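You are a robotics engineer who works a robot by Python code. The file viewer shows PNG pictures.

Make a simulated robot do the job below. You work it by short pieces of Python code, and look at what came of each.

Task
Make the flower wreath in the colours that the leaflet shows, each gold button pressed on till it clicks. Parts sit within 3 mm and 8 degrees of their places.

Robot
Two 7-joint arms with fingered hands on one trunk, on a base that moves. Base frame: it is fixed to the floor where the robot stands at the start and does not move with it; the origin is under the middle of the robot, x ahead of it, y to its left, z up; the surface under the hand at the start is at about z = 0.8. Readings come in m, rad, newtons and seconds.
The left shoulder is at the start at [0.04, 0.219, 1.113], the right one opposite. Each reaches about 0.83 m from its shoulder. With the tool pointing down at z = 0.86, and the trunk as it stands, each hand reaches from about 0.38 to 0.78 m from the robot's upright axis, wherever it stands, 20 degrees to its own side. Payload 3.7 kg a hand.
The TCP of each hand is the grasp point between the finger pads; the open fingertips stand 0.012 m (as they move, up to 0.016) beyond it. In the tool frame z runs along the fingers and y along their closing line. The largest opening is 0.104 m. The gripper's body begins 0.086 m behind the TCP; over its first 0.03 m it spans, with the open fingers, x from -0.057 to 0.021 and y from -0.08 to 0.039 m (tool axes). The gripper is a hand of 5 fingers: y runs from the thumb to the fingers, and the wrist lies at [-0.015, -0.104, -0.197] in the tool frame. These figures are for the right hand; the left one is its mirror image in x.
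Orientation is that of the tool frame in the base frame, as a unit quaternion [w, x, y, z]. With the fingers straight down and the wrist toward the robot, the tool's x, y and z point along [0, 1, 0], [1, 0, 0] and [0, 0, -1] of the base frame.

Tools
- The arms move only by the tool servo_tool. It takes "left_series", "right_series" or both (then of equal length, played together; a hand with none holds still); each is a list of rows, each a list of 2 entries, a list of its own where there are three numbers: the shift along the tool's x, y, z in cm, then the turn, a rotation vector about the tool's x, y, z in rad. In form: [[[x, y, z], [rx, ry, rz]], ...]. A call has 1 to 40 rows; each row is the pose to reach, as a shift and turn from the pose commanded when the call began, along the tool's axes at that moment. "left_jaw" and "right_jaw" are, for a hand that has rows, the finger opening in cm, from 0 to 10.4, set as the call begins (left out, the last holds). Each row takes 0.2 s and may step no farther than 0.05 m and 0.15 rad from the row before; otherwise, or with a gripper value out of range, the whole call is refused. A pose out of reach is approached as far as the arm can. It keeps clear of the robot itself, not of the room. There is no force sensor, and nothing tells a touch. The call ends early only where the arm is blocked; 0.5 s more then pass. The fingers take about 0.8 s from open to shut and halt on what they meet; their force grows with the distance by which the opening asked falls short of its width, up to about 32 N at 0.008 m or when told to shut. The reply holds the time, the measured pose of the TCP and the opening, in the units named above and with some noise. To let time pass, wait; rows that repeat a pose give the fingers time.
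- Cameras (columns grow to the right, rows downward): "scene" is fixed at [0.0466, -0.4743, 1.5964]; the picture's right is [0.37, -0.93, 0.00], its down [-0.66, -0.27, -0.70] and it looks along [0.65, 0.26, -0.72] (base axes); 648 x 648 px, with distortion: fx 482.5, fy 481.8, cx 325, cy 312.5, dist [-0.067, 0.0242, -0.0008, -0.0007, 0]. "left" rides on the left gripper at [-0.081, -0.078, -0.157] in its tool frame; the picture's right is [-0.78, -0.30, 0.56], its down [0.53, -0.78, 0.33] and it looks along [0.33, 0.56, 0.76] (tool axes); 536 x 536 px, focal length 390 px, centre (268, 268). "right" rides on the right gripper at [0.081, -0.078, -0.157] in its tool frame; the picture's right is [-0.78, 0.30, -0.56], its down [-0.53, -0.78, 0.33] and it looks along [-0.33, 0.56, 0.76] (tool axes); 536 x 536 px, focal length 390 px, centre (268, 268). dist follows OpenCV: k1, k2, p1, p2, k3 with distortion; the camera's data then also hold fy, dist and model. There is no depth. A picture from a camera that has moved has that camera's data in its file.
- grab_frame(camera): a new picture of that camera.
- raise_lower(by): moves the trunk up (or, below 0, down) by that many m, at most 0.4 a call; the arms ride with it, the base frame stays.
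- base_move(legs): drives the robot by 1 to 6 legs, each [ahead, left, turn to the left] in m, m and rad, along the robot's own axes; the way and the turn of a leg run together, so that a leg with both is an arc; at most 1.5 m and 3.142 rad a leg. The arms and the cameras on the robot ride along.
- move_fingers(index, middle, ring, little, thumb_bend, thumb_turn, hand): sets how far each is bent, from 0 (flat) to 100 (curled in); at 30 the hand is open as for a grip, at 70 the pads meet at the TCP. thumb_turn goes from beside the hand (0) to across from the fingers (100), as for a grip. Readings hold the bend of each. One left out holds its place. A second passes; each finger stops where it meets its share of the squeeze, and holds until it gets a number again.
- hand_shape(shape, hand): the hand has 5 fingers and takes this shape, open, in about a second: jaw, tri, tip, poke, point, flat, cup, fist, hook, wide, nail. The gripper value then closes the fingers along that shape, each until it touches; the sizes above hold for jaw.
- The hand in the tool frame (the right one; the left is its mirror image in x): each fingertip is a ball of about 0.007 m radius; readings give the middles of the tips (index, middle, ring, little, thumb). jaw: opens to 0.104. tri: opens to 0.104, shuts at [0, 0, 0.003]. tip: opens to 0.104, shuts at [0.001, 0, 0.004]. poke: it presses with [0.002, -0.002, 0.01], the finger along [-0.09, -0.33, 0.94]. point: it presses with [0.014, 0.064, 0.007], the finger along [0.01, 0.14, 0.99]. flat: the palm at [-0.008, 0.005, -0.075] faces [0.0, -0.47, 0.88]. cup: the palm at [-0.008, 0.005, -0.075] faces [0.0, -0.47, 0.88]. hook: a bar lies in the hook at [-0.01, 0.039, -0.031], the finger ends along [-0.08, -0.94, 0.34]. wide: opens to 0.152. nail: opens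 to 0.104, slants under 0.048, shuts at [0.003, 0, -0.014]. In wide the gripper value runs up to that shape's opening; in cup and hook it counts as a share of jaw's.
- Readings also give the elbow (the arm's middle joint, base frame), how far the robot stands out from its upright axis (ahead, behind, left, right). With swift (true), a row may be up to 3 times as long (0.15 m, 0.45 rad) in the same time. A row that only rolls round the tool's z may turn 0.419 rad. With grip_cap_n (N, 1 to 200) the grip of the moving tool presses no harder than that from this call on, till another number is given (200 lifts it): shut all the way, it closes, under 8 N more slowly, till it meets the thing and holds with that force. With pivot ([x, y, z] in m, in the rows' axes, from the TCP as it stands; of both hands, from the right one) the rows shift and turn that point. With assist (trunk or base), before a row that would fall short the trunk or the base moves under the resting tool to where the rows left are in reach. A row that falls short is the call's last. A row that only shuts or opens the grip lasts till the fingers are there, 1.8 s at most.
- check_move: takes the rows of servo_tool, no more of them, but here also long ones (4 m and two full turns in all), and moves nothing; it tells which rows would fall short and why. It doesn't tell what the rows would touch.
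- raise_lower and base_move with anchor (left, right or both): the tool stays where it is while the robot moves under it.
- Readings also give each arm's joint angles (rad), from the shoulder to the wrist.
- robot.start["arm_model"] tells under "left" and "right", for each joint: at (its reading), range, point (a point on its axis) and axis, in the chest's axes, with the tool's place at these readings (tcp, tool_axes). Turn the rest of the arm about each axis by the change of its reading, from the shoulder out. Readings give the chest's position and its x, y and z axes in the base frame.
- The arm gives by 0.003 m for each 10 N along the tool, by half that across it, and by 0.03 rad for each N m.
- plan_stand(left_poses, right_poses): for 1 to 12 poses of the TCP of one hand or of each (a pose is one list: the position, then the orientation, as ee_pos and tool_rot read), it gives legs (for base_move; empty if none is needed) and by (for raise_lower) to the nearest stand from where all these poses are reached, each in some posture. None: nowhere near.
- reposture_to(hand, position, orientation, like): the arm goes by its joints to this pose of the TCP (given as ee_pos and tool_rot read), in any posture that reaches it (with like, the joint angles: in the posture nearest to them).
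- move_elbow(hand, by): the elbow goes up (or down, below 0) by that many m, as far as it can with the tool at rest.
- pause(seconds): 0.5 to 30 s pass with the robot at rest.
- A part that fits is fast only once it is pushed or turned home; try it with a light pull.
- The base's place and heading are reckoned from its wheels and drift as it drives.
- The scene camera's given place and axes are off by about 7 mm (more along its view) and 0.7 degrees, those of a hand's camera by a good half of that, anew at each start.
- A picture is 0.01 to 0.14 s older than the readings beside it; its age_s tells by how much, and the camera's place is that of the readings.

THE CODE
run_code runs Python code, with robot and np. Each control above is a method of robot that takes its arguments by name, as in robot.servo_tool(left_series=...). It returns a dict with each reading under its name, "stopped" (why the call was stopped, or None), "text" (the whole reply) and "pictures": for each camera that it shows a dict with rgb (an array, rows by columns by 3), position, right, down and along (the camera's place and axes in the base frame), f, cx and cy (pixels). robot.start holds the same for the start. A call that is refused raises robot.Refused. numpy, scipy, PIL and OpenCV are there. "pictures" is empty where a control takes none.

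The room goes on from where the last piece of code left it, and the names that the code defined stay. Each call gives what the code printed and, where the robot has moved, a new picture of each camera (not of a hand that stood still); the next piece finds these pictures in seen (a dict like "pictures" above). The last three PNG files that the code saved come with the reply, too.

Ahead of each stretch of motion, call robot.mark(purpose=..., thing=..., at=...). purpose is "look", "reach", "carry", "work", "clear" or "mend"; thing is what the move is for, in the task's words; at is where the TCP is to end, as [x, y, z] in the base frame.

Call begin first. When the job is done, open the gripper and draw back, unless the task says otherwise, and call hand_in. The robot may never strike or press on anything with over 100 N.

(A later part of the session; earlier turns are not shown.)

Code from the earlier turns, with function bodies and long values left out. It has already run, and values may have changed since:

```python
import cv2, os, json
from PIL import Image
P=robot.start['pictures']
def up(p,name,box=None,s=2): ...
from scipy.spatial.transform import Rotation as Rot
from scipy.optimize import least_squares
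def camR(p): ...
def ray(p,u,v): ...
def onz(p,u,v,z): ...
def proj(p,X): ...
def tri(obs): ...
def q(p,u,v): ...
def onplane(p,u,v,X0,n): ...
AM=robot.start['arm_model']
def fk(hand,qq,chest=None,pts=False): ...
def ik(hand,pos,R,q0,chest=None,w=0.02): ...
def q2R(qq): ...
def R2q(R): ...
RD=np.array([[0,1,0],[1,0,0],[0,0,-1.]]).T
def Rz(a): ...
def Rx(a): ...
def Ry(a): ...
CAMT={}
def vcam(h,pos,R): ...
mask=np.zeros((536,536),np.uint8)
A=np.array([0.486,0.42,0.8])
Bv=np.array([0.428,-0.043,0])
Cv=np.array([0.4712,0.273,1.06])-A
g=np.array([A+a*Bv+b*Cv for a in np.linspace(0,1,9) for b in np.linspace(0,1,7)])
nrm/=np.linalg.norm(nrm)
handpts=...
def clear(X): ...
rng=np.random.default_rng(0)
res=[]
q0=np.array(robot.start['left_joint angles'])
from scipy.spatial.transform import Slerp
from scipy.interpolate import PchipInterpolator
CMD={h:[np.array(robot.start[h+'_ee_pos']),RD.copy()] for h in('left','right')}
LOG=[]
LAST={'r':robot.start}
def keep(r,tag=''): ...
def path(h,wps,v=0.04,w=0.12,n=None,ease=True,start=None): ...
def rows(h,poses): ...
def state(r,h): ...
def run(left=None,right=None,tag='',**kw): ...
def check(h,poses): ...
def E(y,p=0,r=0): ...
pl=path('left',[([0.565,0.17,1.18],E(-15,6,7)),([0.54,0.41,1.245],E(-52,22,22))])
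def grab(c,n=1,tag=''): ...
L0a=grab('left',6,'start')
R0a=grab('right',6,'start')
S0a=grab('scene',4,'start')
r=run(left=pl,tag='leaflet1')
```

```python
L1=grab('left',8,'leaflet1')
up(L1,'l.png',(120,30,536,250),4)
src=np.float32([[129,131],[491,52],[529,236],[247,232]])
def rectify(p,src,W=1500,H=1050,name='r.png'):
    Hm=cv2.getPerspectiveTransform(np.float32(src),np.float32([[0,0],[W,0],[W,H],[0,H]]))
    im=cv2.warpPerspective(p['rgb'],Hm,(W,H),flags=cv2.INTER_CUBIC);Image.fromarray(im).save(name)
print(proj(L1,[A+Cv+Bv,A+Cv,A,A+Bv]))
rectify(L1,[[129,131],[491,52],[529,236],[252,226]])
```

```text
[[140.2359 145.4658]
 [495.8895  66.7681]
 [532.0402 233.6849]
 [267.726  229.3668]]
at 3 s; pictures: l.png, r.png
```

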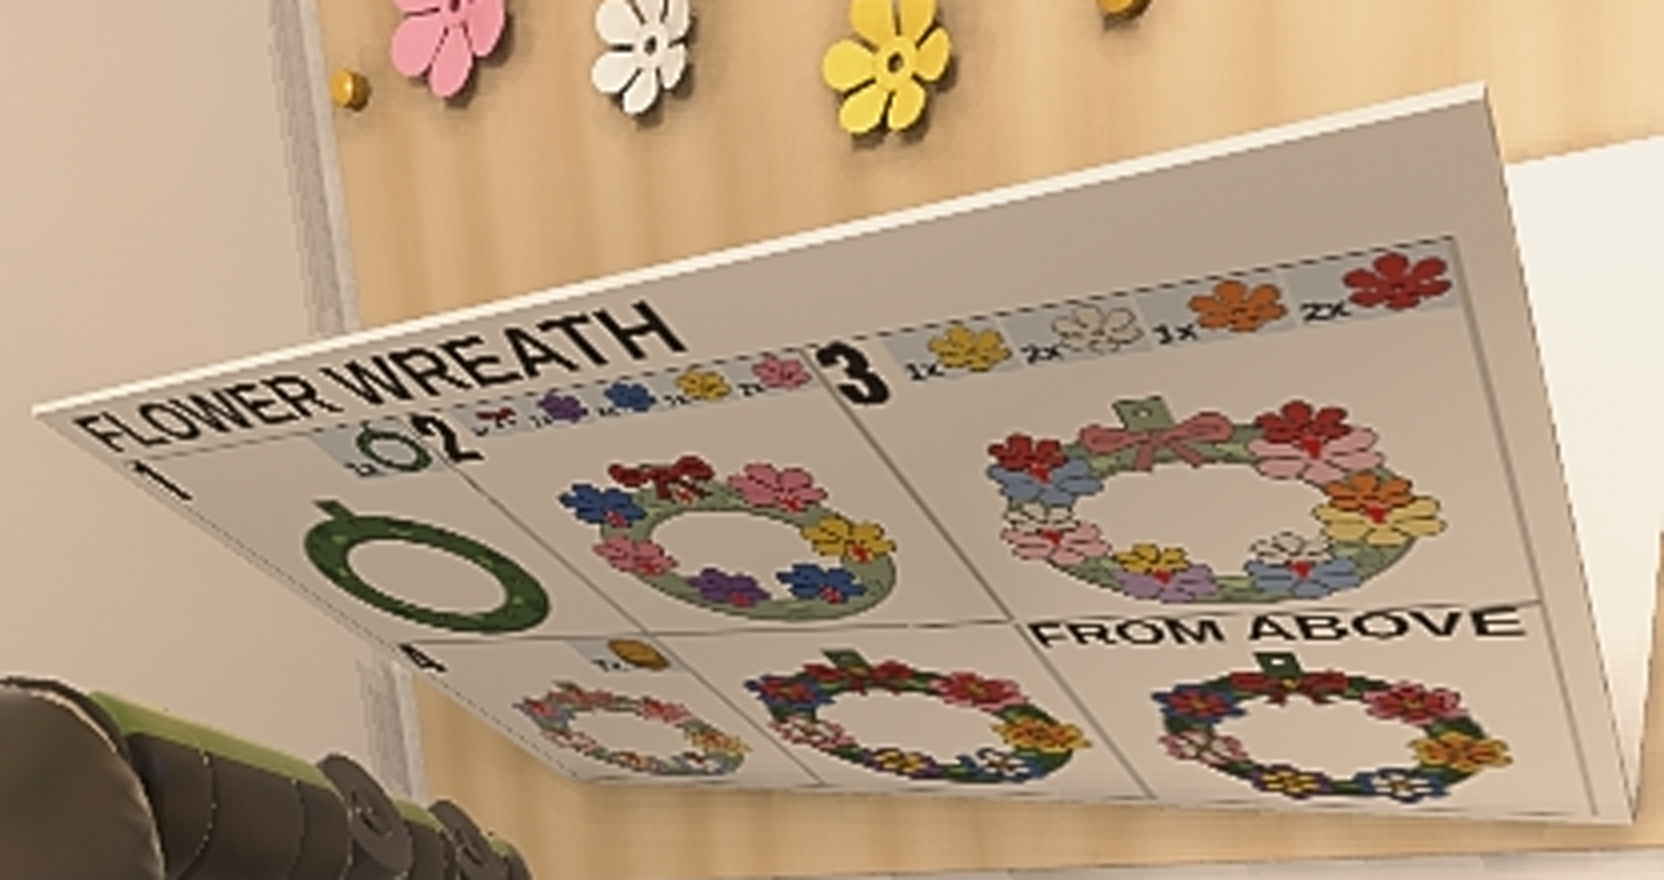

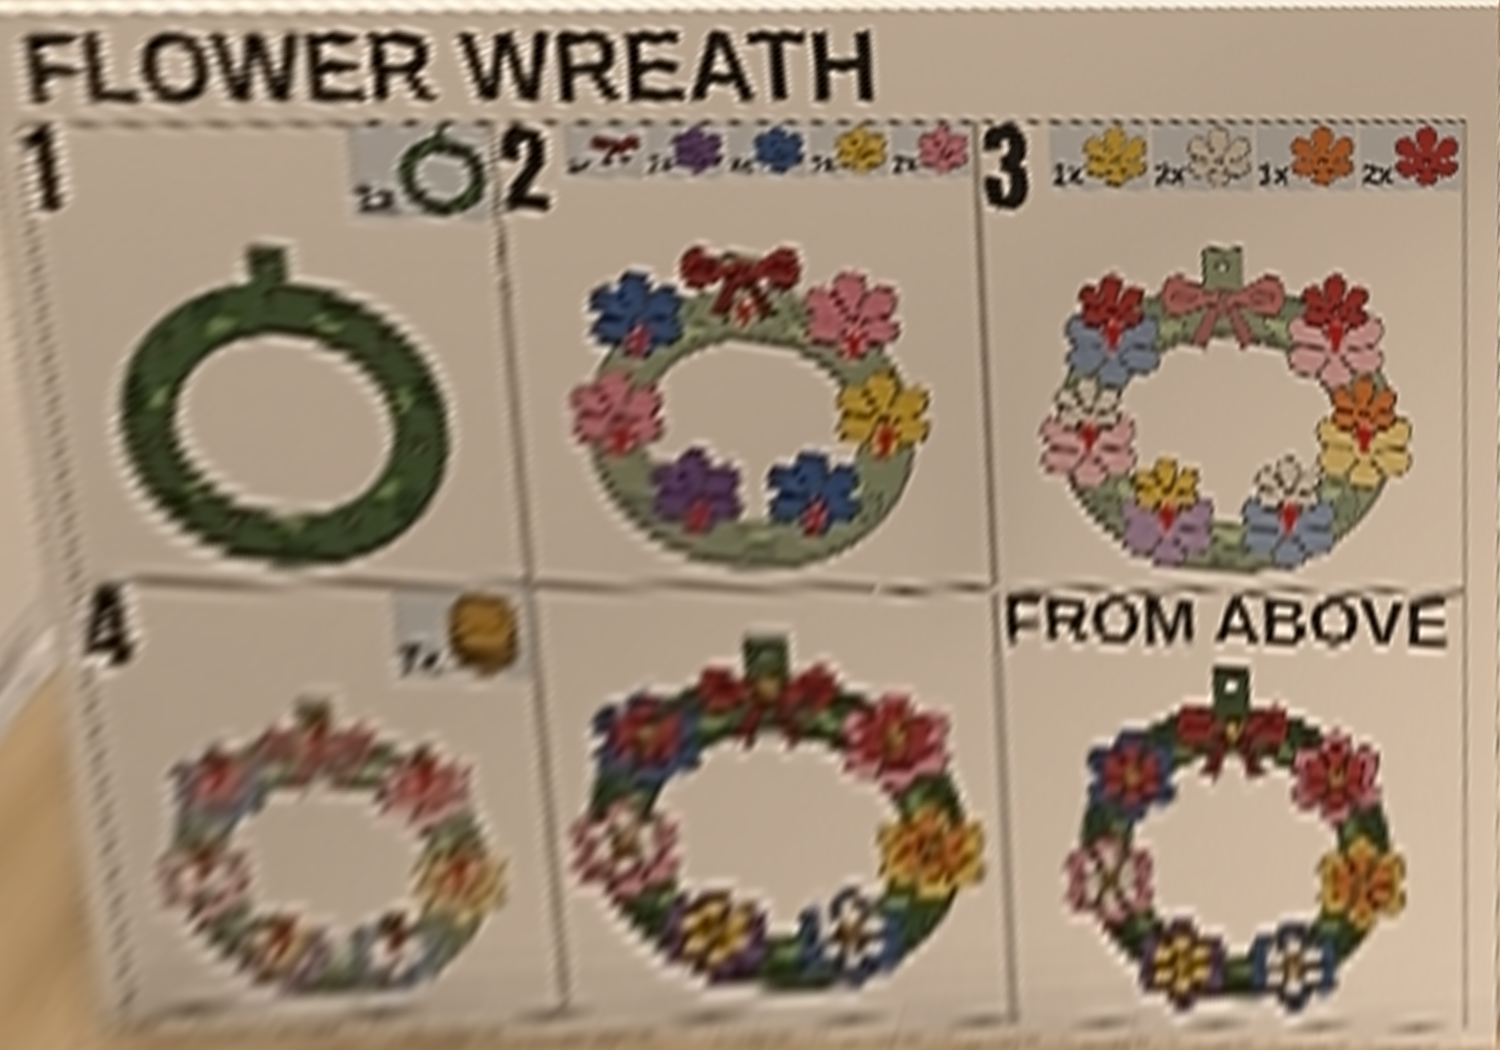

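```python
def rect2(p,src,box,s,name):
    Hm=cv2.getPerspectiveTransform(np.float32(src),np.float32([[0,0],[1500,0],[1500,1050],[0,1050]]))
    T=np.array([[s,0,-box[0]*s],[0,s,-box[1]*s],[0,0,1.]])
    im=cv2.warpPerspective(p['rgb'],T@Hm,(int((box[2]-box[0])*s),int((box[3]-box[1])*s)),flags=cv2.INTER_LANCZOS4)
    im=np.clip(im.astype(float)*np.array([1.2,1.35,1.55]),0,255).astype(np.uint8);Image.fromarray(im).save(name)
src=[[129,131],[491,52],[529,236],[262,226]]
rect2(L1,src,(500,110,1500,600),1.5,'a.png')
rect2(L1,src,(500,570,1500,1050),1.5,'b.png')
```

```text
at 3 s; pictures: a.png, b.png
```

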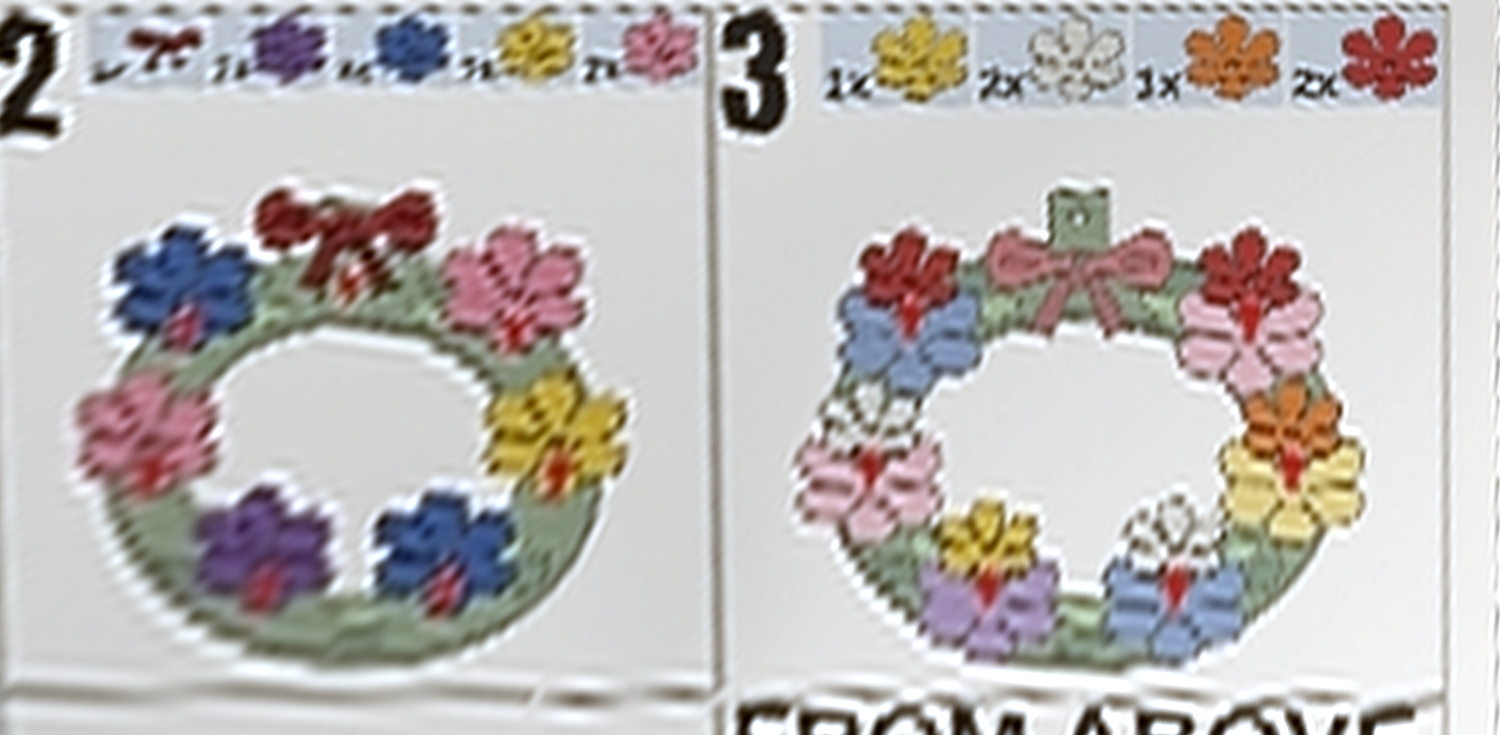

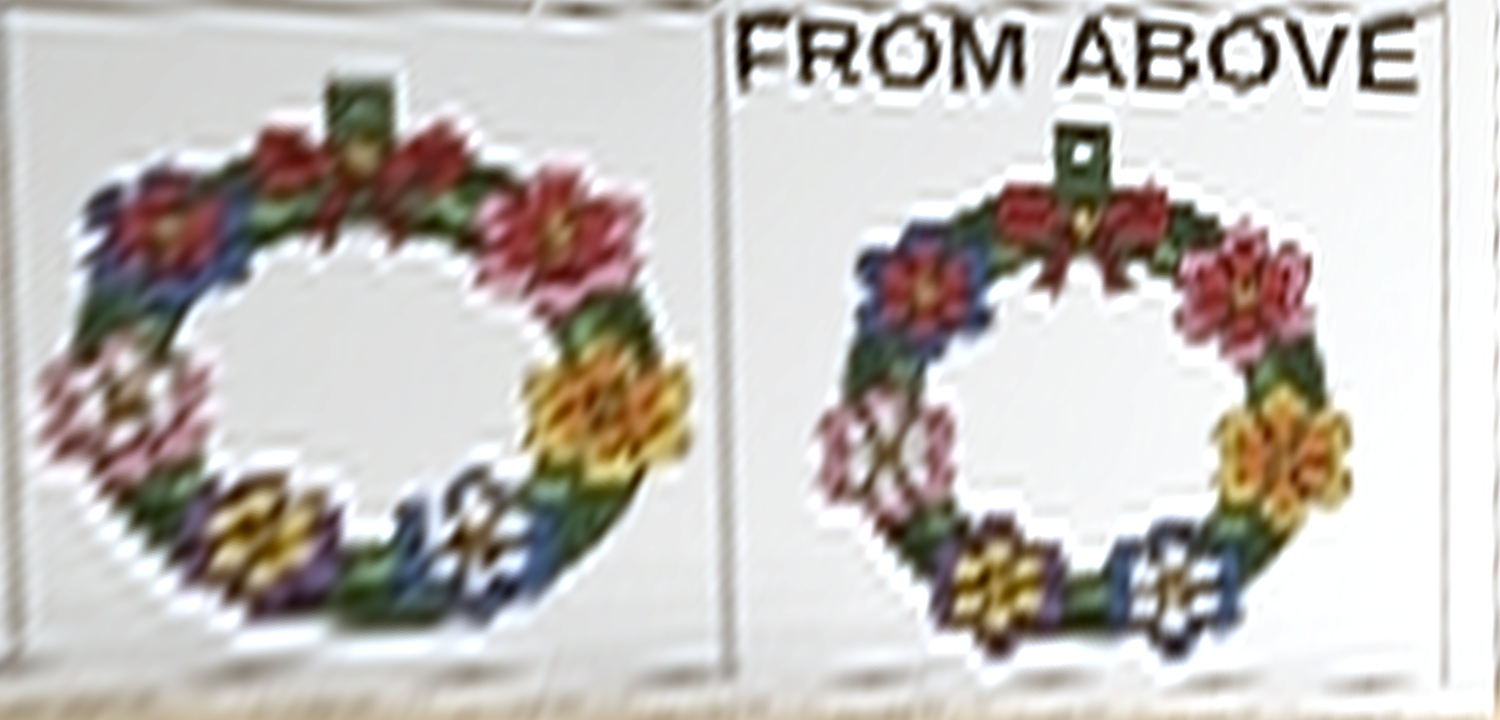

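```python
S1=grab('scene',6,'leaflet1')
up(S1,'a.png',(0,400,400,648),3.5)
print(LAST['r']['stands out'])
for z in (0.1,0.15,0.2,0.25,0.3):
    print(z,[onz(S1,u,v,z)[:2].round(3) for u,v in[(135,573),(175,575),(205,590),(225,612),(236,635)]])
qd=R2q(RD)
for h,pos in [('left',[0.96,0.04,0.81]),('right',[0.96,-0.31,0.81]),('right',[0.88,-0.53,0.81]),('left',[0.91,-0.09,0.81])]:
    r=robot.plan_stand(**{h+'_poses':[pos+qd]});print(h,pos,r['text'])
```

```text
[0.617, 0.374, 0.467, 0.549]
0.1 [array([0.221, 0.186]), array([0.262, 0.076]), array([ 0.261, -0.024]), array([ 0.234, -0.104]), array([ 0.196, -0.159])]
0.15 [array([0.215, 0.164]), array([0.254, 0.058]), array([ 0.253, -0.039]), array([ 0.227, -0.117]), array([ 0.191, -0.169])]
0.2 [array([0.209, 0.142]), array([0.247, 0.04 ]), array([ 0.246, -0.054]), array([ 0.221, -0.129]), array([ 0.186, -0.18 ])]
0.25 [array([0.203, 0.12 ]), array([0.24 , 0.021]), array([ 0.239, -0.069]), array([ 0.215, -0.141]), array([ 0.181, -0.19 ])]
0.3 [array([0.198, 0.098]), array([0.233, 0.003]), array([ 0.232, -0.084]), array([ 0.209, -0.154]), array([ 0.176, -0.201])]
left [0.96, 0.04, 0.81] legs: [[0.075, 0.0, 0.0], [0.0, 0.0, -1.047]]
by: -0.1
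right [0.96, -0.31, 0.81] legs: [[0.075, -0.225, 0.0], [0.0, 0.0, 1.047]]
by: -0.1
right [0.88, -0.53, 0.81] legs: [[0.075, -0.45, 0.0], [0.0, 0.0, 1.047]]
by: -0.1
left [0.91, -0.09, 0.81] legs: [[0.075, -0.075, 0.0], [0.0, 0.0, -1.047]]
by: -0.1
at 3 s; pictures: scene, a.png
```

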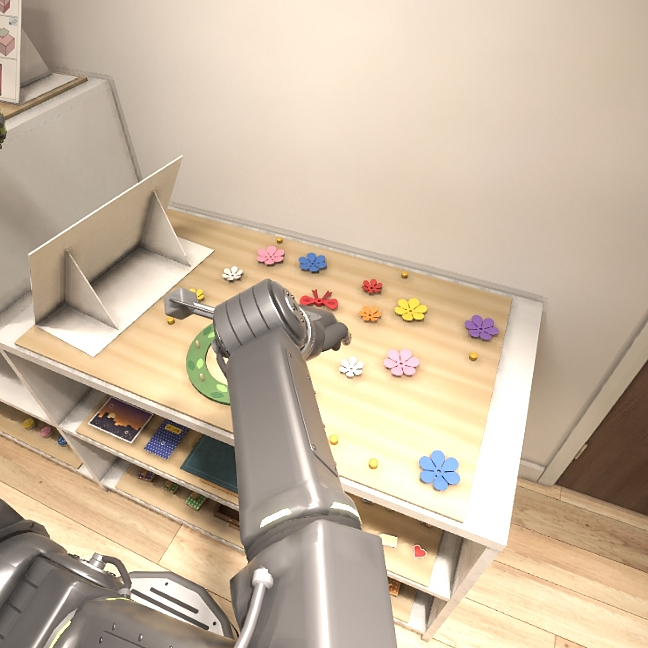

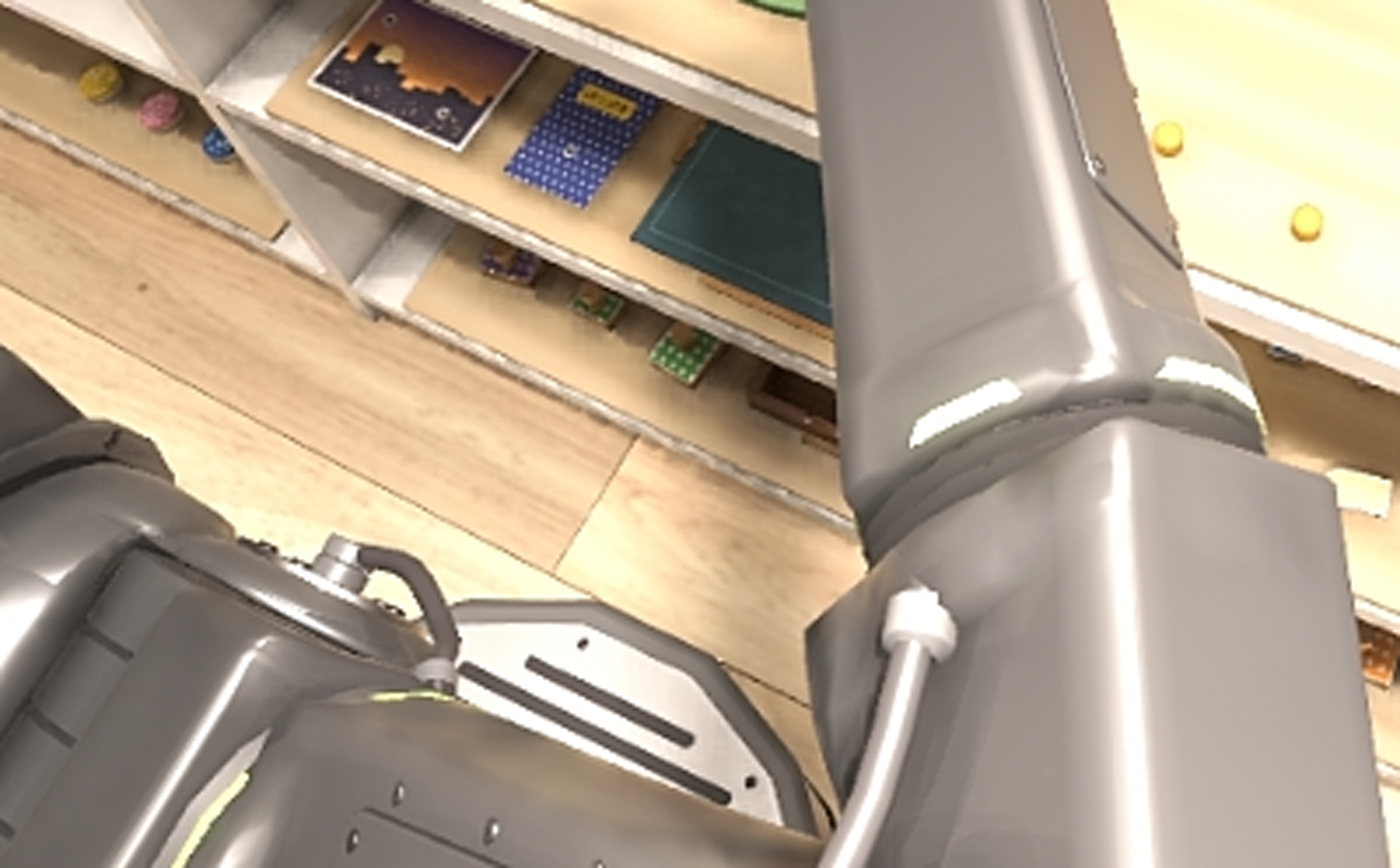

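```python
def crops(items,name,sz=44,s=9,cols=4):
    ims=[]
    for p,u,v in items:
        im=cv2.getRectSubPix(p['rgb'],(2*sz,2*sz),(float(u),float(v)))
        ims.append(cv2.resize(im,None,fx=s/2,fy=s/2,interpolation=cv2.INTER_LANCZOS4))
    while len(ims)%cols: ims.append(ims[0]*0)
    Image.fromarray(np.vstack([np.hstack(ims[i:i+cols]) for i in range(0,len(ims),cols)])).save(name)
crops([(L0a,420,77),(L0a,351,140),(L0a,347,216),(L0a,350,302),(L0a,505,190),(L0a,467,275),(L0a,415,175),(L0a,376,374),(L1,232,30),(L1,282,40),(L1,342,45),(L1,402,27)],'a.png',sz=34,s=12)
crops([(R0a,170,86),(R0a,244,99),(R0a,237,140),(R0a,285,155),(R0a,85,75),(R0a,122,140),(R0a,119,304),(R0a,78,20),(S0a,318,300),(S0a,410,309),(S0a,481,328),(S0a,439,470)],'b.png',sz=34,s=12)
```

```text
at 3 s; pictures: a.png, b.png
```

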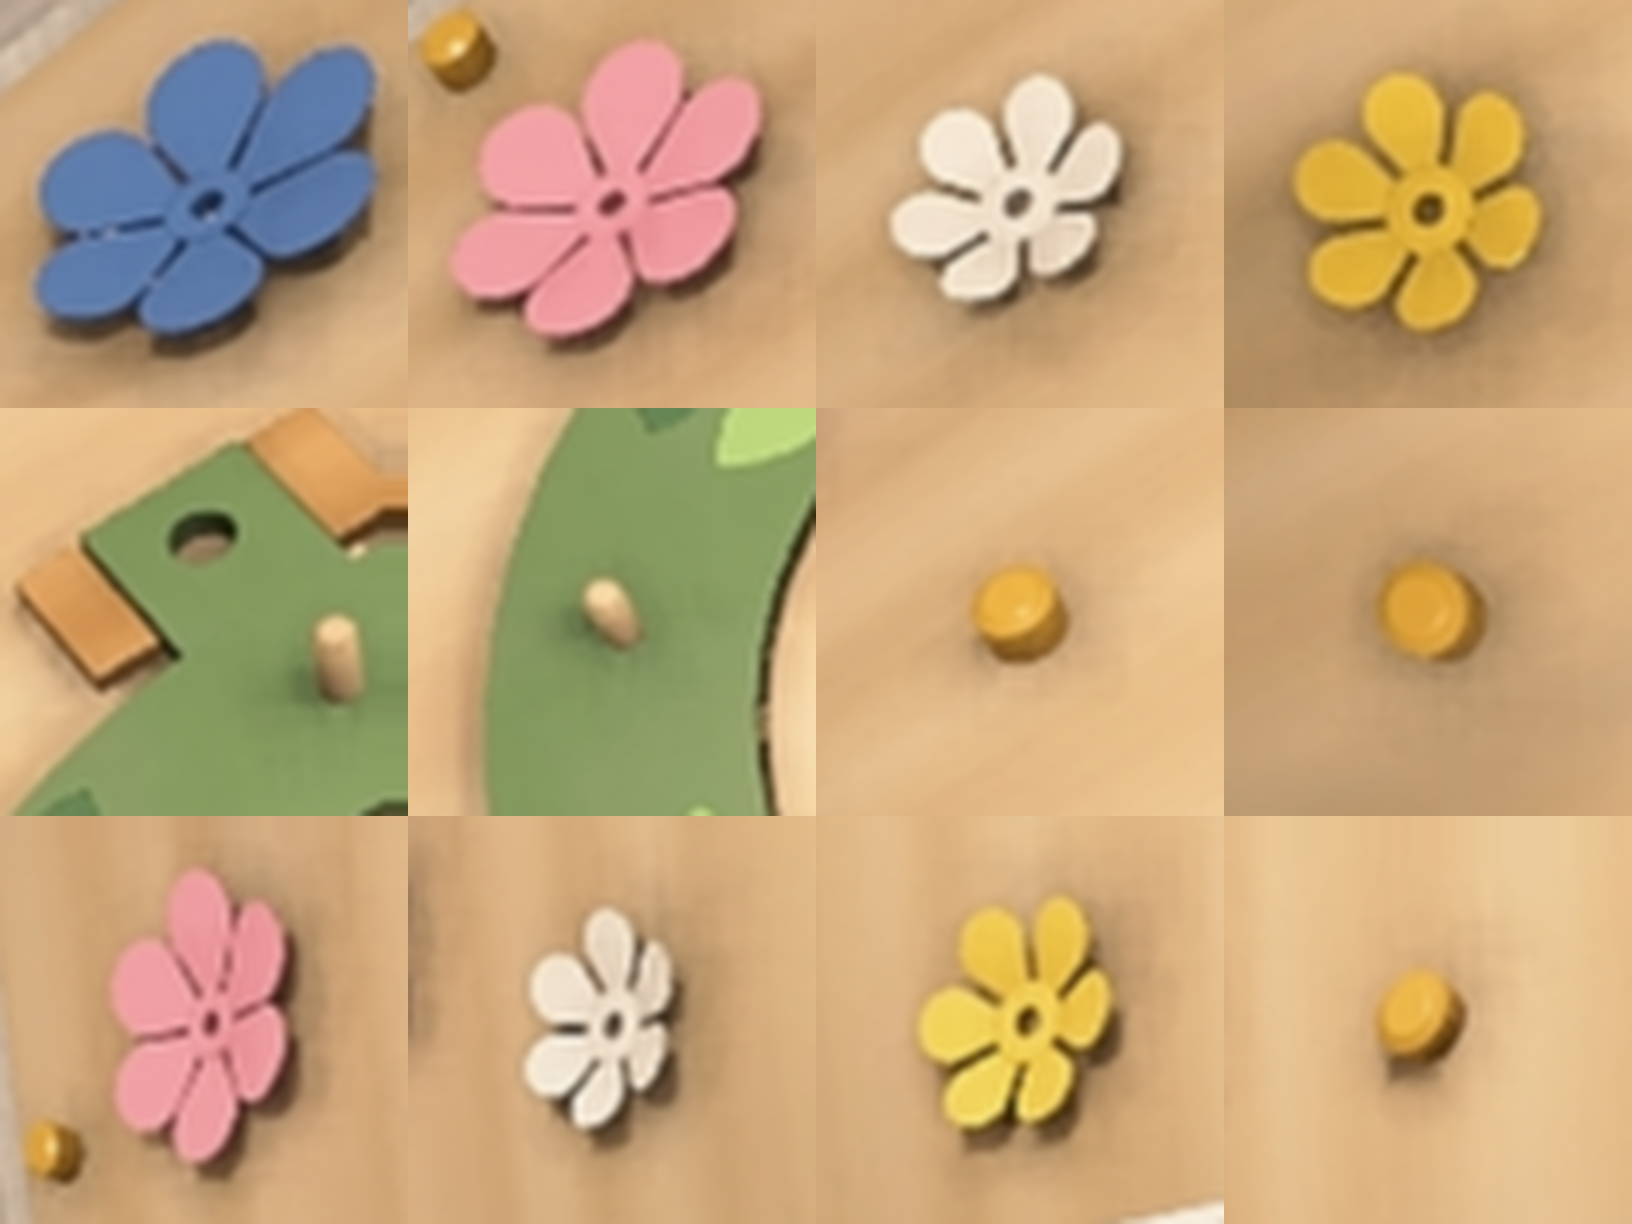

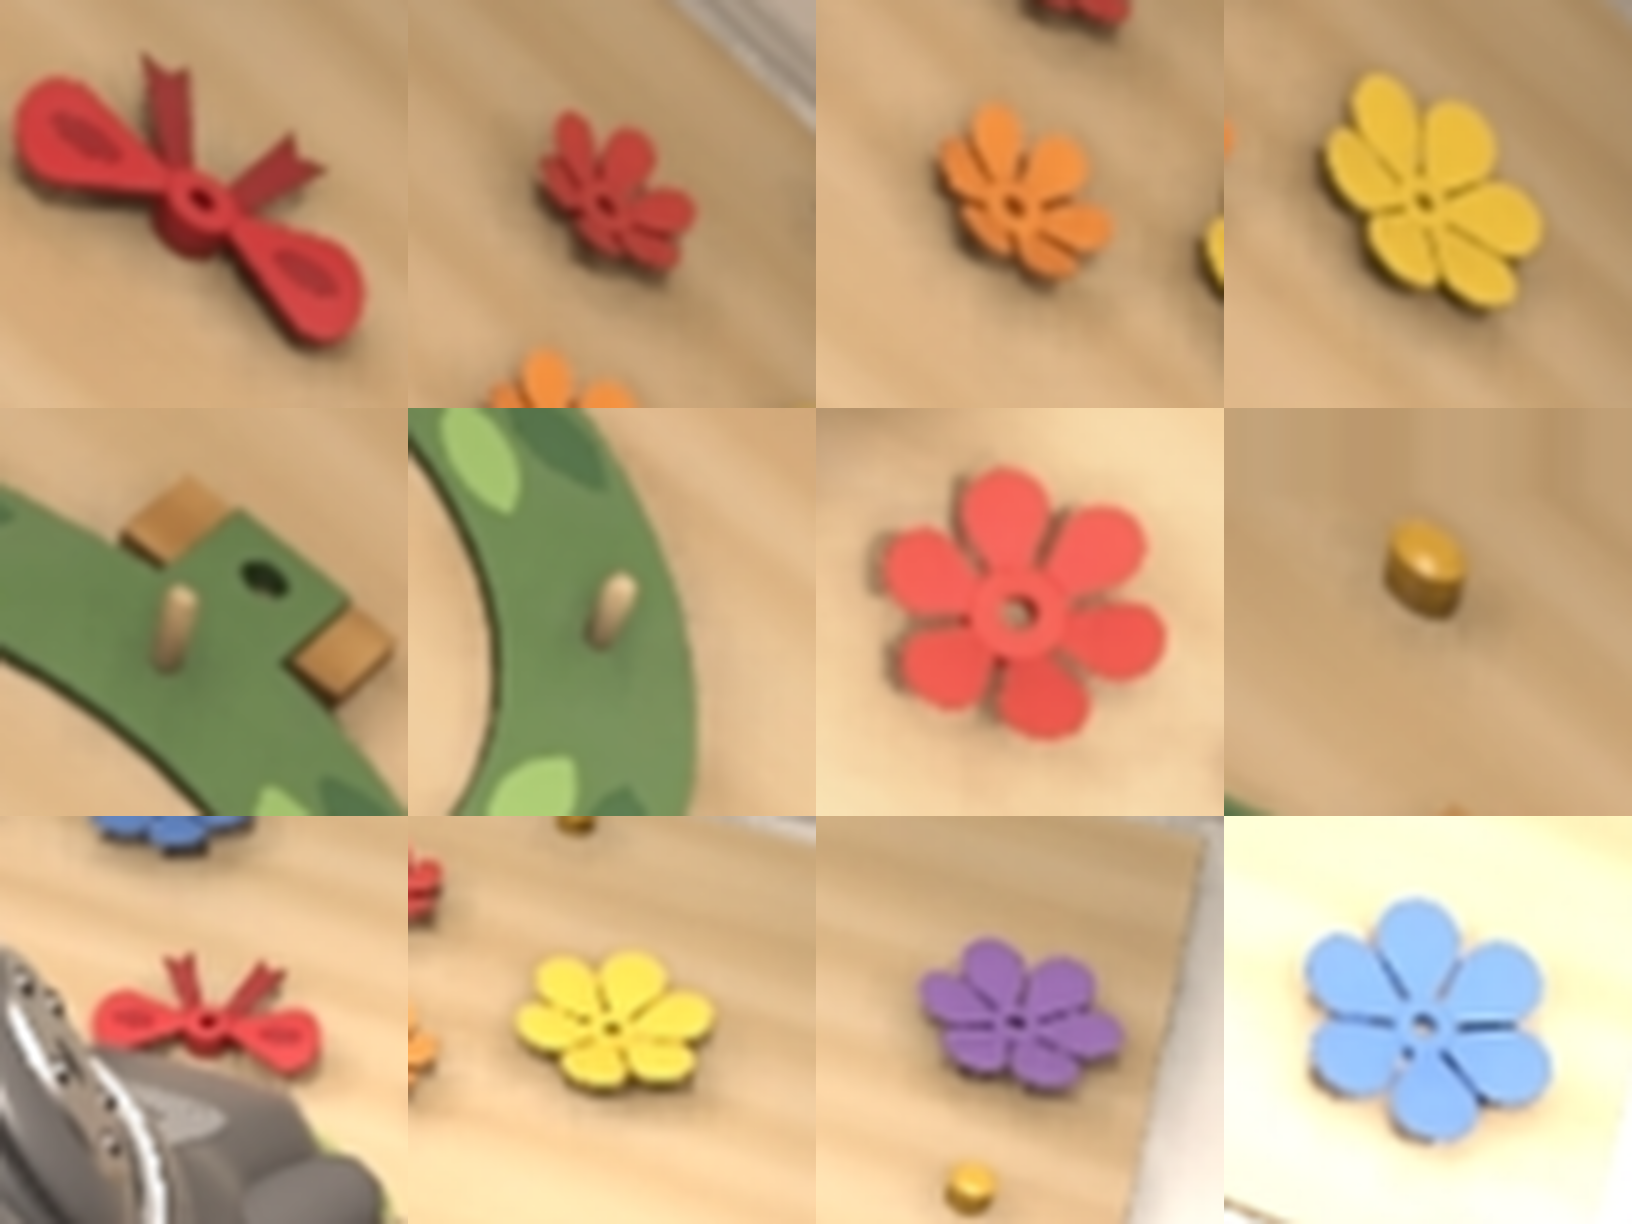

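```python
import time
print(os.cpu_count())
def grid(p,box,s,name,step=10,pts=None):
    im=p['rgb'][box[1]:box[3],box[0]:box[2]]
    im=cv2.resize(im,None,fx=s,fy=s,interpolation=cv2.INTER_CUBIC).copy()
    if step:
      for u in range((box[0]//step+1)*step,box[2],step):
        x=int((u-box[0]+.5)*s);cv2.line(im,(x,0),(x,8),(0,0,0),1);cv2.putText(im,str(u),(x-12,20),0,0.35,(0,0,0),1)
      for v in range((box[1]//step+1)*step,box[3],step):
        y=int((v-box[1]+.5)*s);cv2.line(im,(0,y),(8,y),(0,0,0),1);cv2.putText(im,str(v),(10,y+4),0,0.35,(0,0,0),1)
    if pts is not None:
        for u,v in pts:
            if abs(u)<5000 and abs(v)<5000: cv2.circle(im,(int((u-box[0]+.5)*s*8),int((v-box[1]+.5)*s*8)),10,(0,255,255),-1,cv2.LINE_AA,3)
    if name: Image.fromarray(im).save(name)
    return im
def hole(p,u,v,r=5):
    """centroid of the dark spot near u,v"""
    for it in range(3):
        im=cv2.getRectSubPix(p['rgb'].astype(np.float32),(2*r+1,2*r+1),(float(u),float(v))).sum(2)
        yy,xx=np.mgrid[-r:r+1,-r:r+1];m=np.hypot(xx,yy)<=r
        bg=np.percentile(im[m],70);w=np.clip(bg-im-0.25*(bg-im[m].min()),0,None)*m
        u+=(w*xx).sum()/w.sum();v+=(w*yy).sum()/w.sum()
    return float(u),float(v)
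grid(L0a,(420,140,536,440),5,'a.png');grid(R0a,(0,20,160,250),6,'b.png');grid(S0a,(150,220,420,420),6,'c.png')
```

```text
2
at 3 s; pictures: a.png, b.png, c.png
```

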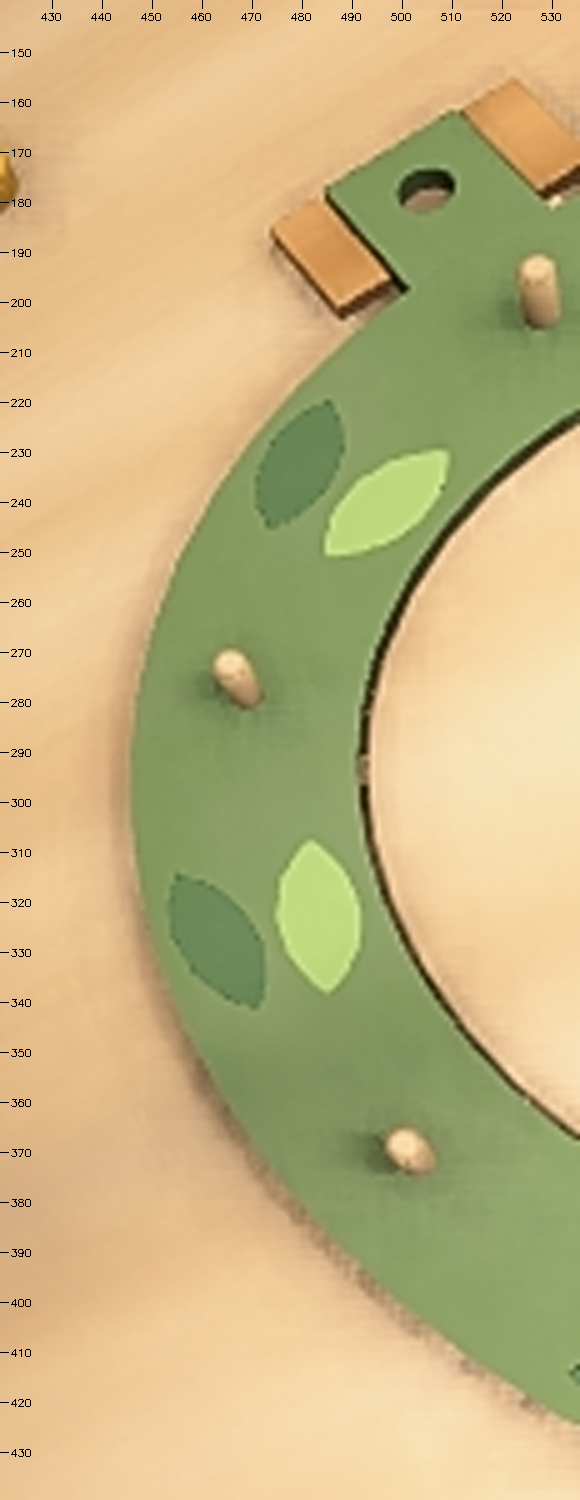

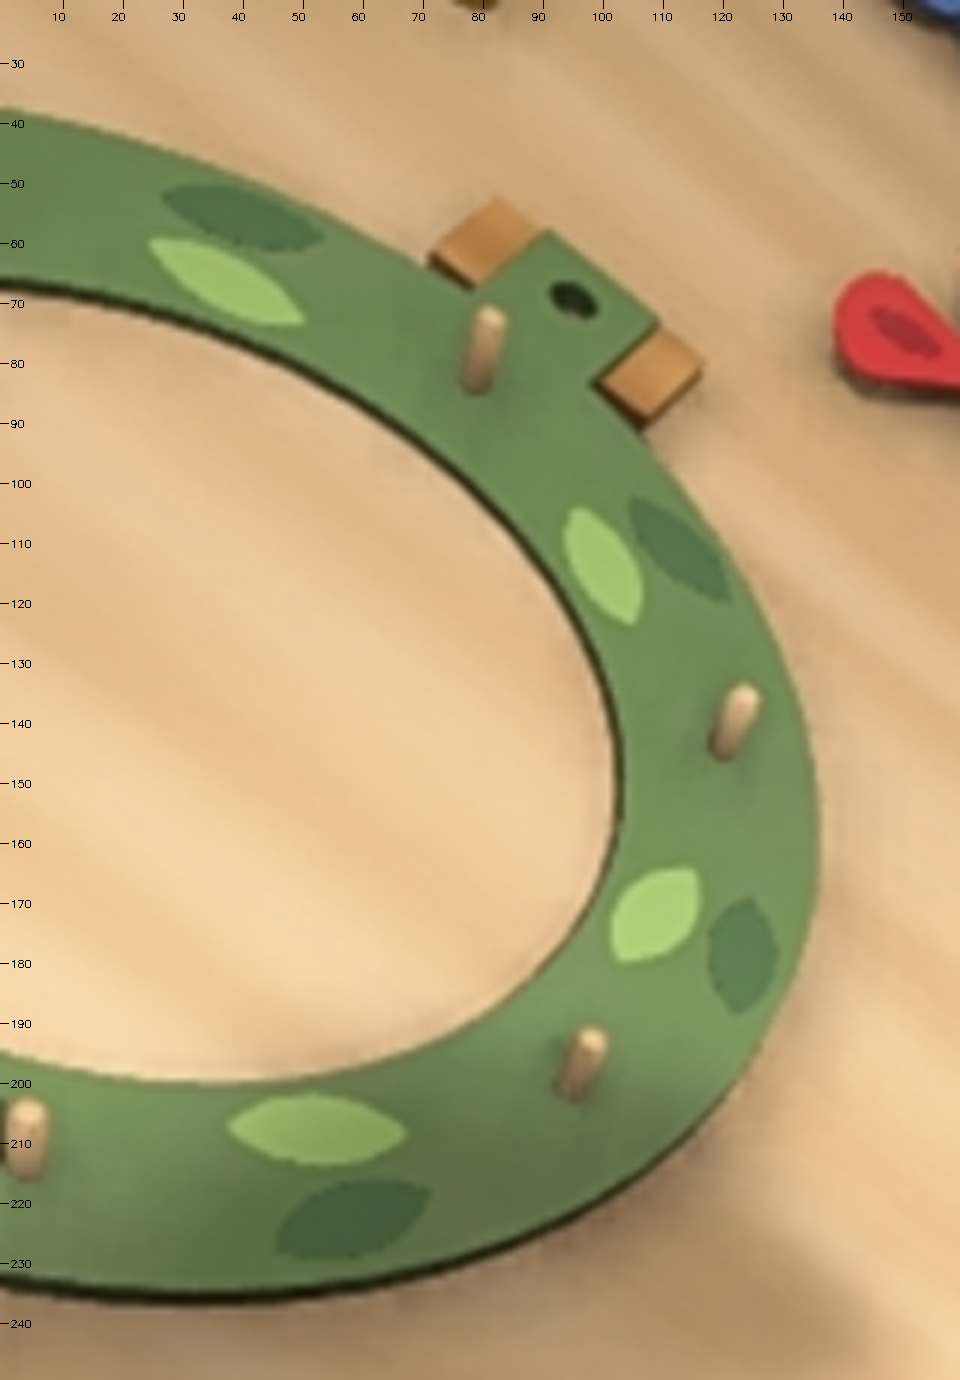

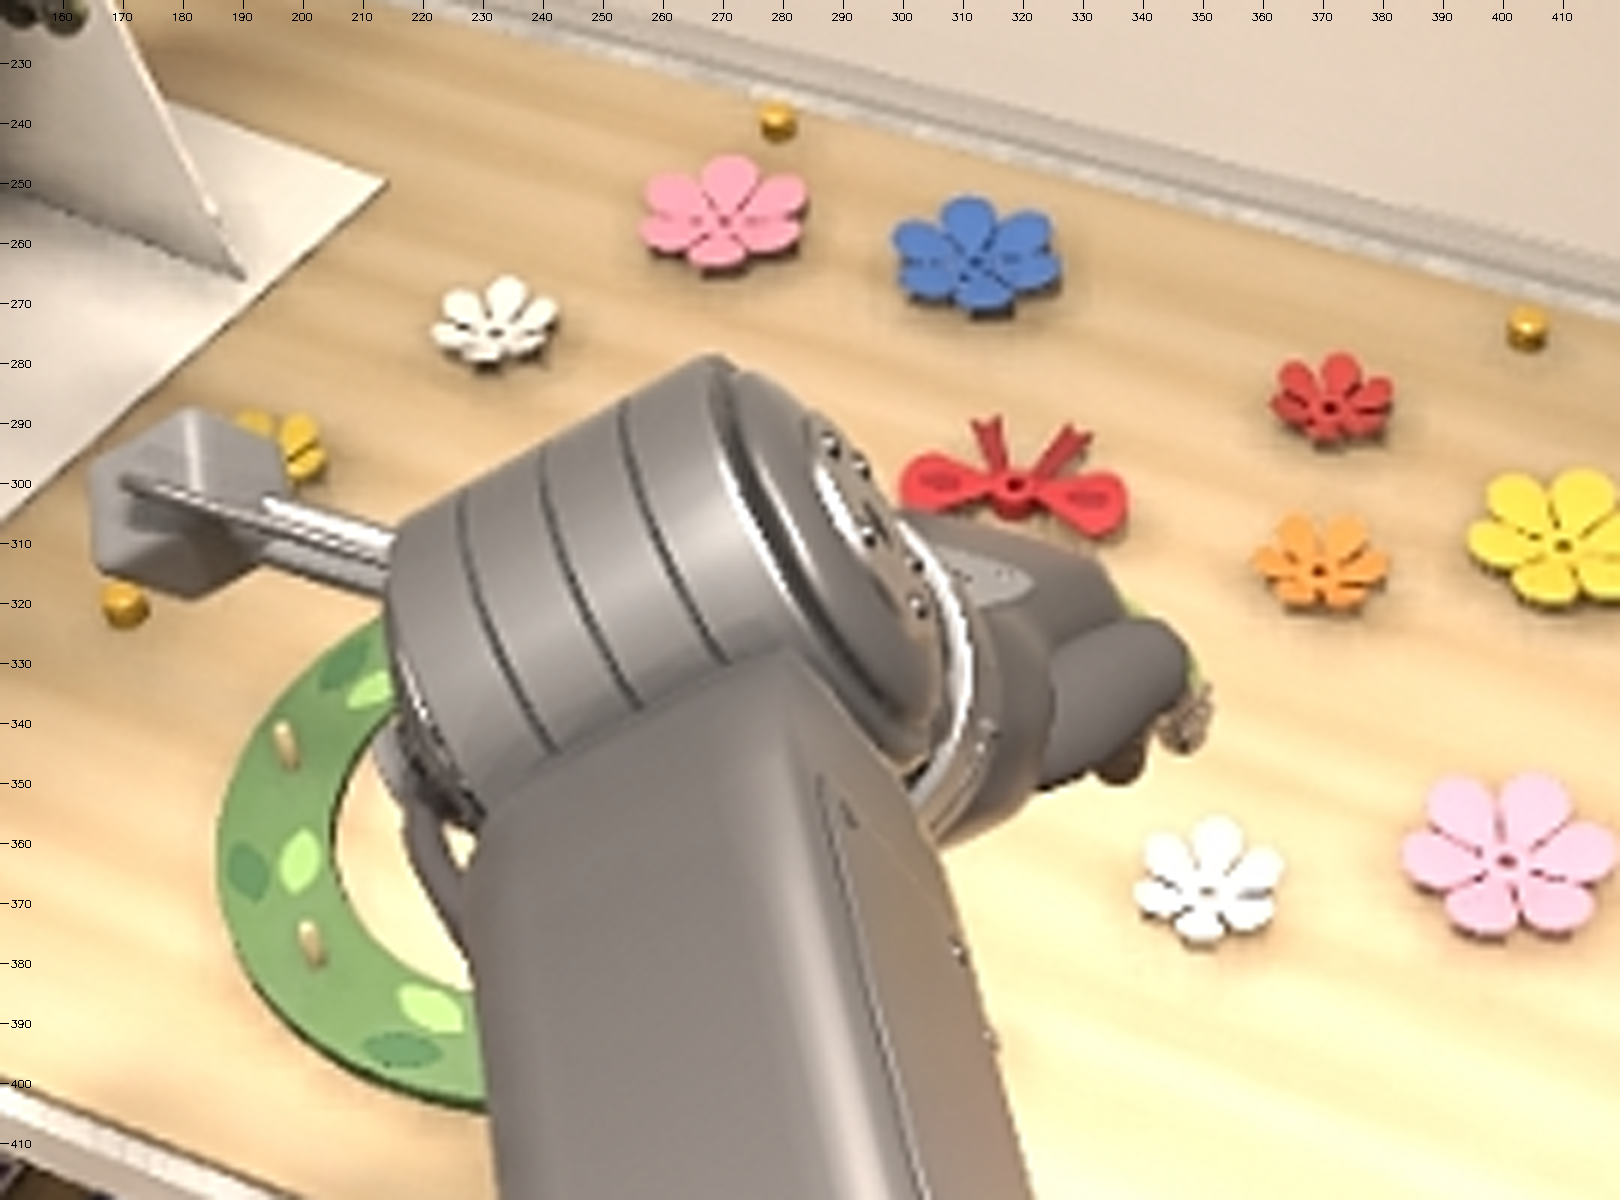

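```python
def blob(p,u,v,r=20,thr=None):
    """centroid of the patch of like colour around u,v"""
    im=p['rgb'].astype(np.float32);u0,v0=int(round(u)),int(round(v))
    c=im[v0-1:v0+2,u0-1:u0+2].reshape(-1,3).mean(0)
    x0,y0=max(u0-r,0),max(v0-r,0);w=im[y0:v0+r+1,x0:u0+r+1]
    d=np.linalg.norm(w-c,axis=2);m=(d<(thr or 35)).astype(np.uint8)
    n,lab=cv2.connectedComponents(m,connectivity=4);yy,xx=np.nonzero(lab==lab[v0-y0,u0-x0])
    return float(xx.mean()+x0),float(yy.mean()+y0)
OBS=[]
def add(p,n,u,v,s=0.5): OBS.append((p,n,float(u),float(v),s))
for n,(u,v) in dict(pink1=(270,256.3),blue1=(312,263),white1=(232,274.7),red1=(371,287),orange=(369.3,314.4),yellowB=(410,310),white2=(350.7,368),pink2=(400.5,362.8),bow=(318.5,300),purple=(480.5,328.4),blue2=(438,470.7)).items():
    add(S0a,n,u,v)
add(S0a,'stand',213.7,249.7);add(S0a,'gus',190.3,266,1);add(L0a,'stand',271,220,0.7);add(L0a,'gus',276.5,271,1)
for n,(u,v) in dict(pink1=(351,140),blue1=(420,77),white1=(347,216),yellowS=(350,303)).items(): add(L0a,n,*hole(L0a,u,v,4))
for n,(u,v) in dict(pink1=(233,30),white1=(282,41),yellowS=(343,45)).items(): add(L1,n,*hole(L1,u,v,4))
for n,(u,v) in dict(bow=(169.5,85.5),red1=(243,99),orange=(236,140),yellowB=(284.5,155),white2=(202.5,216),pink2=(266,228),blue1=(167,16.5)).items(): add(R0a,n,*hole(R0a,u,v,3))
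add(R0a,'red2',118.7,304.2)
add(L0a,'tabL',485,177);add(L0a,'tabR',511,161.3);add(R0a,'tabL',91,57.7);add(R0a,'tabR',109.3,73)
add(L0a,'tabH',505,177.3);add(R0a,'tabH',95,69.3)
add(L0a,'lf0',*blob(L0a,497,240));add(L0a,'lf1',*blob(L0a,483,322))
add(R0a,'lf0',*blob(R0a,37,66));add(R0a,'lf6',*blob(R0a,100,114));add(R0a,'lf5',*blob(R0a,109,172));add(R0a,'lf4',*blob(R0a,52,208))
add(S0a,'lf2',*blob(S0a,199.5,362.7));add(S0a,'lf3',*blob(S0a,222,387))
for p,n,u,v in [(L0a,'bA',325.5,114.5),(S0a,'bA',279,239.5),(L1,'bA',207,52),(L0a,'bB',415,175.3),(R0a,'bB',78,13),(L0a,'bC',376.5,374.2),(S0a,'bC',170.2,320.2),(L1,'bC',401,26.5),(S0a,'bD',404,274.2),(R0a,'bD',284,100),(S0a,'bE',473,356),(S0a,'bF',333.2,439),(R0a,'bF',163.7,330.2),(S0a,'bG',373,463),(R0a,'bG',215.2,377)]: add(p,n,u,v,0.7)
for p,n,u,v in [(L0a,'pt0',527.3,193),(L0a,'pt1',465.5,272),(L0a,'pt2',500,368),(R0a,'pt0',81,72.3),(R0a,'pt6',123.5,135.3),(R0a,'pt5',98.2,192.5),(R0a,'pt4',4.3,205),(S0a,'pt2',196.8,341.3),(S0a,'pt3',201,374.5)]: add(p,n,u,v,0.6)
CAL={c:np.zeros(6) for c in('scene','left','right')}
def cor(p,cal=None,ex=None):
    d=(cal or CAL)[p['cam']];R=camR(p);o=np.array(p['position'],float)
    if ex is not None: d=d+ex
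    R2=R@Rot.from_rotvec(d[3:]).as_matrix();o=o+R@d[:3]
    c=dict(p);c.update(position=o,right=R2[:,0],down=R2[:,1],along=R2[:,2]);return c
names=sorted({o[1] for o in OBS if o[1][:2] not in('lf','pt')})
pics=list({id(o[0]):o[0] for o in OBS}.values())
cls=lambda n:'big' if n in('pink1','pink2','blue1','blue2','purple','yellowB') else 'small' if n in('white1','white2','red1','red2','orange','yellowS') else 'btn' if n[0]=='b' and len(n)==2 else 'tab' if n[:3]=='tab' else 'bow' if n=='bow' else 'st'
CL=['big','small','btn','tab','bow','st']
def unpack(x):
    cal={c:x[6*i:6*i+6] for i,c in enumerate(('scene','left','right'))};i=18
    ex={id(p):x[i+6*j:i+6*j+6] for j,p in enumerate(pics)};i+=6*len(pics)
    zc=dict(zip(CL,x[i:i+6]));i+=6
    cx,cy,yaw,rp,zp,rl,al=x[i:i+7];i+=7
    X={n:np.r_[x[i+2*j:i+2*j+2],zc[cls(n)]] for j,n in enumerate(names)}
    for k_ in range(7):
        a=yaw+k_*2*np.pi/7;X['pt%d'%k_]=np.array([cx+rp*np.cos(a),cy+rp*np.sin(a),zp]);a+=al
        X['lf%d'%k_]=np.array([cx+rl*np.cos(a),cy+rl*np.sin(a),zc['tab']])
    return cal,ex,zc,X,(cx,cy,yaw,rp,zp,rl,al)
def resid(x):
    cal,ex,zc,X,_=unpack(x);cc={id(p):cor(p,cal,ex[id(p)]) for p in pics};r=[]
    for p,n,u,v,s in OBS: r+=list((proj(cc[id(p)],X[n])[0]-[u,v])/s)
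    r+=list(cal['scene']/[.005,.005,.008,.009,.009,.009])
    for c in('left','right'): r+=list(cal[c]/[.003,.003,.004,.005,.005,.005])
    for p in pics: r+=list(ex[id(p)]/([1e-5]*6 if p['cam']=='scene' else [.001]*3+[.003]*3))
    r+=[(zc['big']-zc['st']-.004)/.002,(zc['small']-zc['st']-.004)/.002,(zc['btn']-zc['st']-.006)/.002,(zc['tab']-zc['st']-.005)/.002]
    return np.array(r)
x0=np.r_[np.zeros(18+6*len(pics)),[.805]*6,[.6,-.09,0,.11,.82,.1,.45]]
for n in names:
    o=[o for o in OBS if o[1]==n][0];x0=np.r_[x0,onz(o[0],o[2],o[3],.805)[:2]]
sol=least_squares(resid,x0,x_scale=1e-3,loss='soft_l1')
cal,ex,zc,X,ring=unpack(sol.x);print(cal,zc,np.array(ring),sep='\n')
for n in sorted(X): print(n,X[n])
rr=resid(sol.x)
print([(o[0]['cam'],o[1],rr[2*i:2*i+2].round(1)) for i,o in enumerate(OBS) if np.abs(rr[2*i:2*i+2]).max()>1.2])
```

```text
{'scene': array([-0.008 , -0.0072, -0.0039,  0.0069,  0.0046,  0.008 ]), 'left': array([ 0.002 , -0.002 ,  0.004 ,  0.0008, -0.0024,  0.0001]), 'right': array([ 0.0023,  0.0007, -0.0001, -0.0015,  0.    , -0.0004])}
{'big': np.float64(0.8270879179522425), 'small': np.float64(0.827255425196552), 'btn': np.float64(0.8268960131173531), 'tab': np.float64(0.8292475271732926), 'bow': np.float64(0.8332732140281593), 'st': np.float64(0.8232042057651437)}
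[ 0.5863 -0.0735 -0.026   0.1038  0.8485  0.0949  0.4472]
bA [0.9732 0.0312 0.8269]
bB [ 0.7932 -0.0135  0.8269]
bC [0.6128 0.1317 0.8269]
bD [ 0.9573 -0.3173  0.8269]
bE [ 0.7546 -0.5192  0.8269]
bF [ 0.4676 -0.3151  0.8269]
bG [ 0.4485 -0.3958  0.8269]
blue1 [ 0.9143 -0.089   0.8271]
blue2 [ 0.4743 -0.5056  0.8271]
bow [ 0.7882 -0.1572  0.8333]
gus [0.7945 0.1955 0.8232]
lf0 [ 0.6729 -0.0347  0.8292]
lf1 [0.61   0.0184 0.8292]
lf2 [0.5292 0.0023 0.8292]
lf3 [ 0.4914 -0.0709  0.8292]
lf4 [ 0.5251 -0.1461  0.8292]
lf5 [ 0.6048 -0.1667  0.8292]
lf6 [ 0.6706 -0.1171  0.8292]
orange [ 0.7919 -0.2792  0.8273]
pink1 [0.9006 0.0222 0.8271]
pink2 [ 0.682  -0.3819  0.8271]
pt0 [ 0.6901 -0.0762  0.8485]
pt1 [0.6531 0.0059 0.8485]
pt2 [0.5658 0.0282 0.8485]
pt3 [ 0.4939 -0.0261  0.8485]
pt4 [ 0.4916 -0.1161  0.8485]
pt5 [ 0.5606 -0.1741  0.8485]
pt6 [ 0.6489 -0.1564  0.8485]
purple [ 0.84   -0.5219  0.8271]
red1 [ 0.8814 -0.2551  0.8273]
red2 [ 0.4685 -0.2577  0.8273]
stand [0.8748 0.1744 0.8232]
tabH [ 0.7266 -0.0774  0.8292]
tabL [ 0.7392 -0.0644  0.8292]
tabR [ 0.7382 -0.0913  0.8292]
white1 [0.8007 0.0776 0.8273]
white2 [ 0.6322 -0.2905  0.8273]
yellowB [ 0.8397 -0.3615  0.8271]
yellowS [0.6967 0.1231 0.8273]
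[]
at 3 s; pictures: none, as the robot has not moved
```

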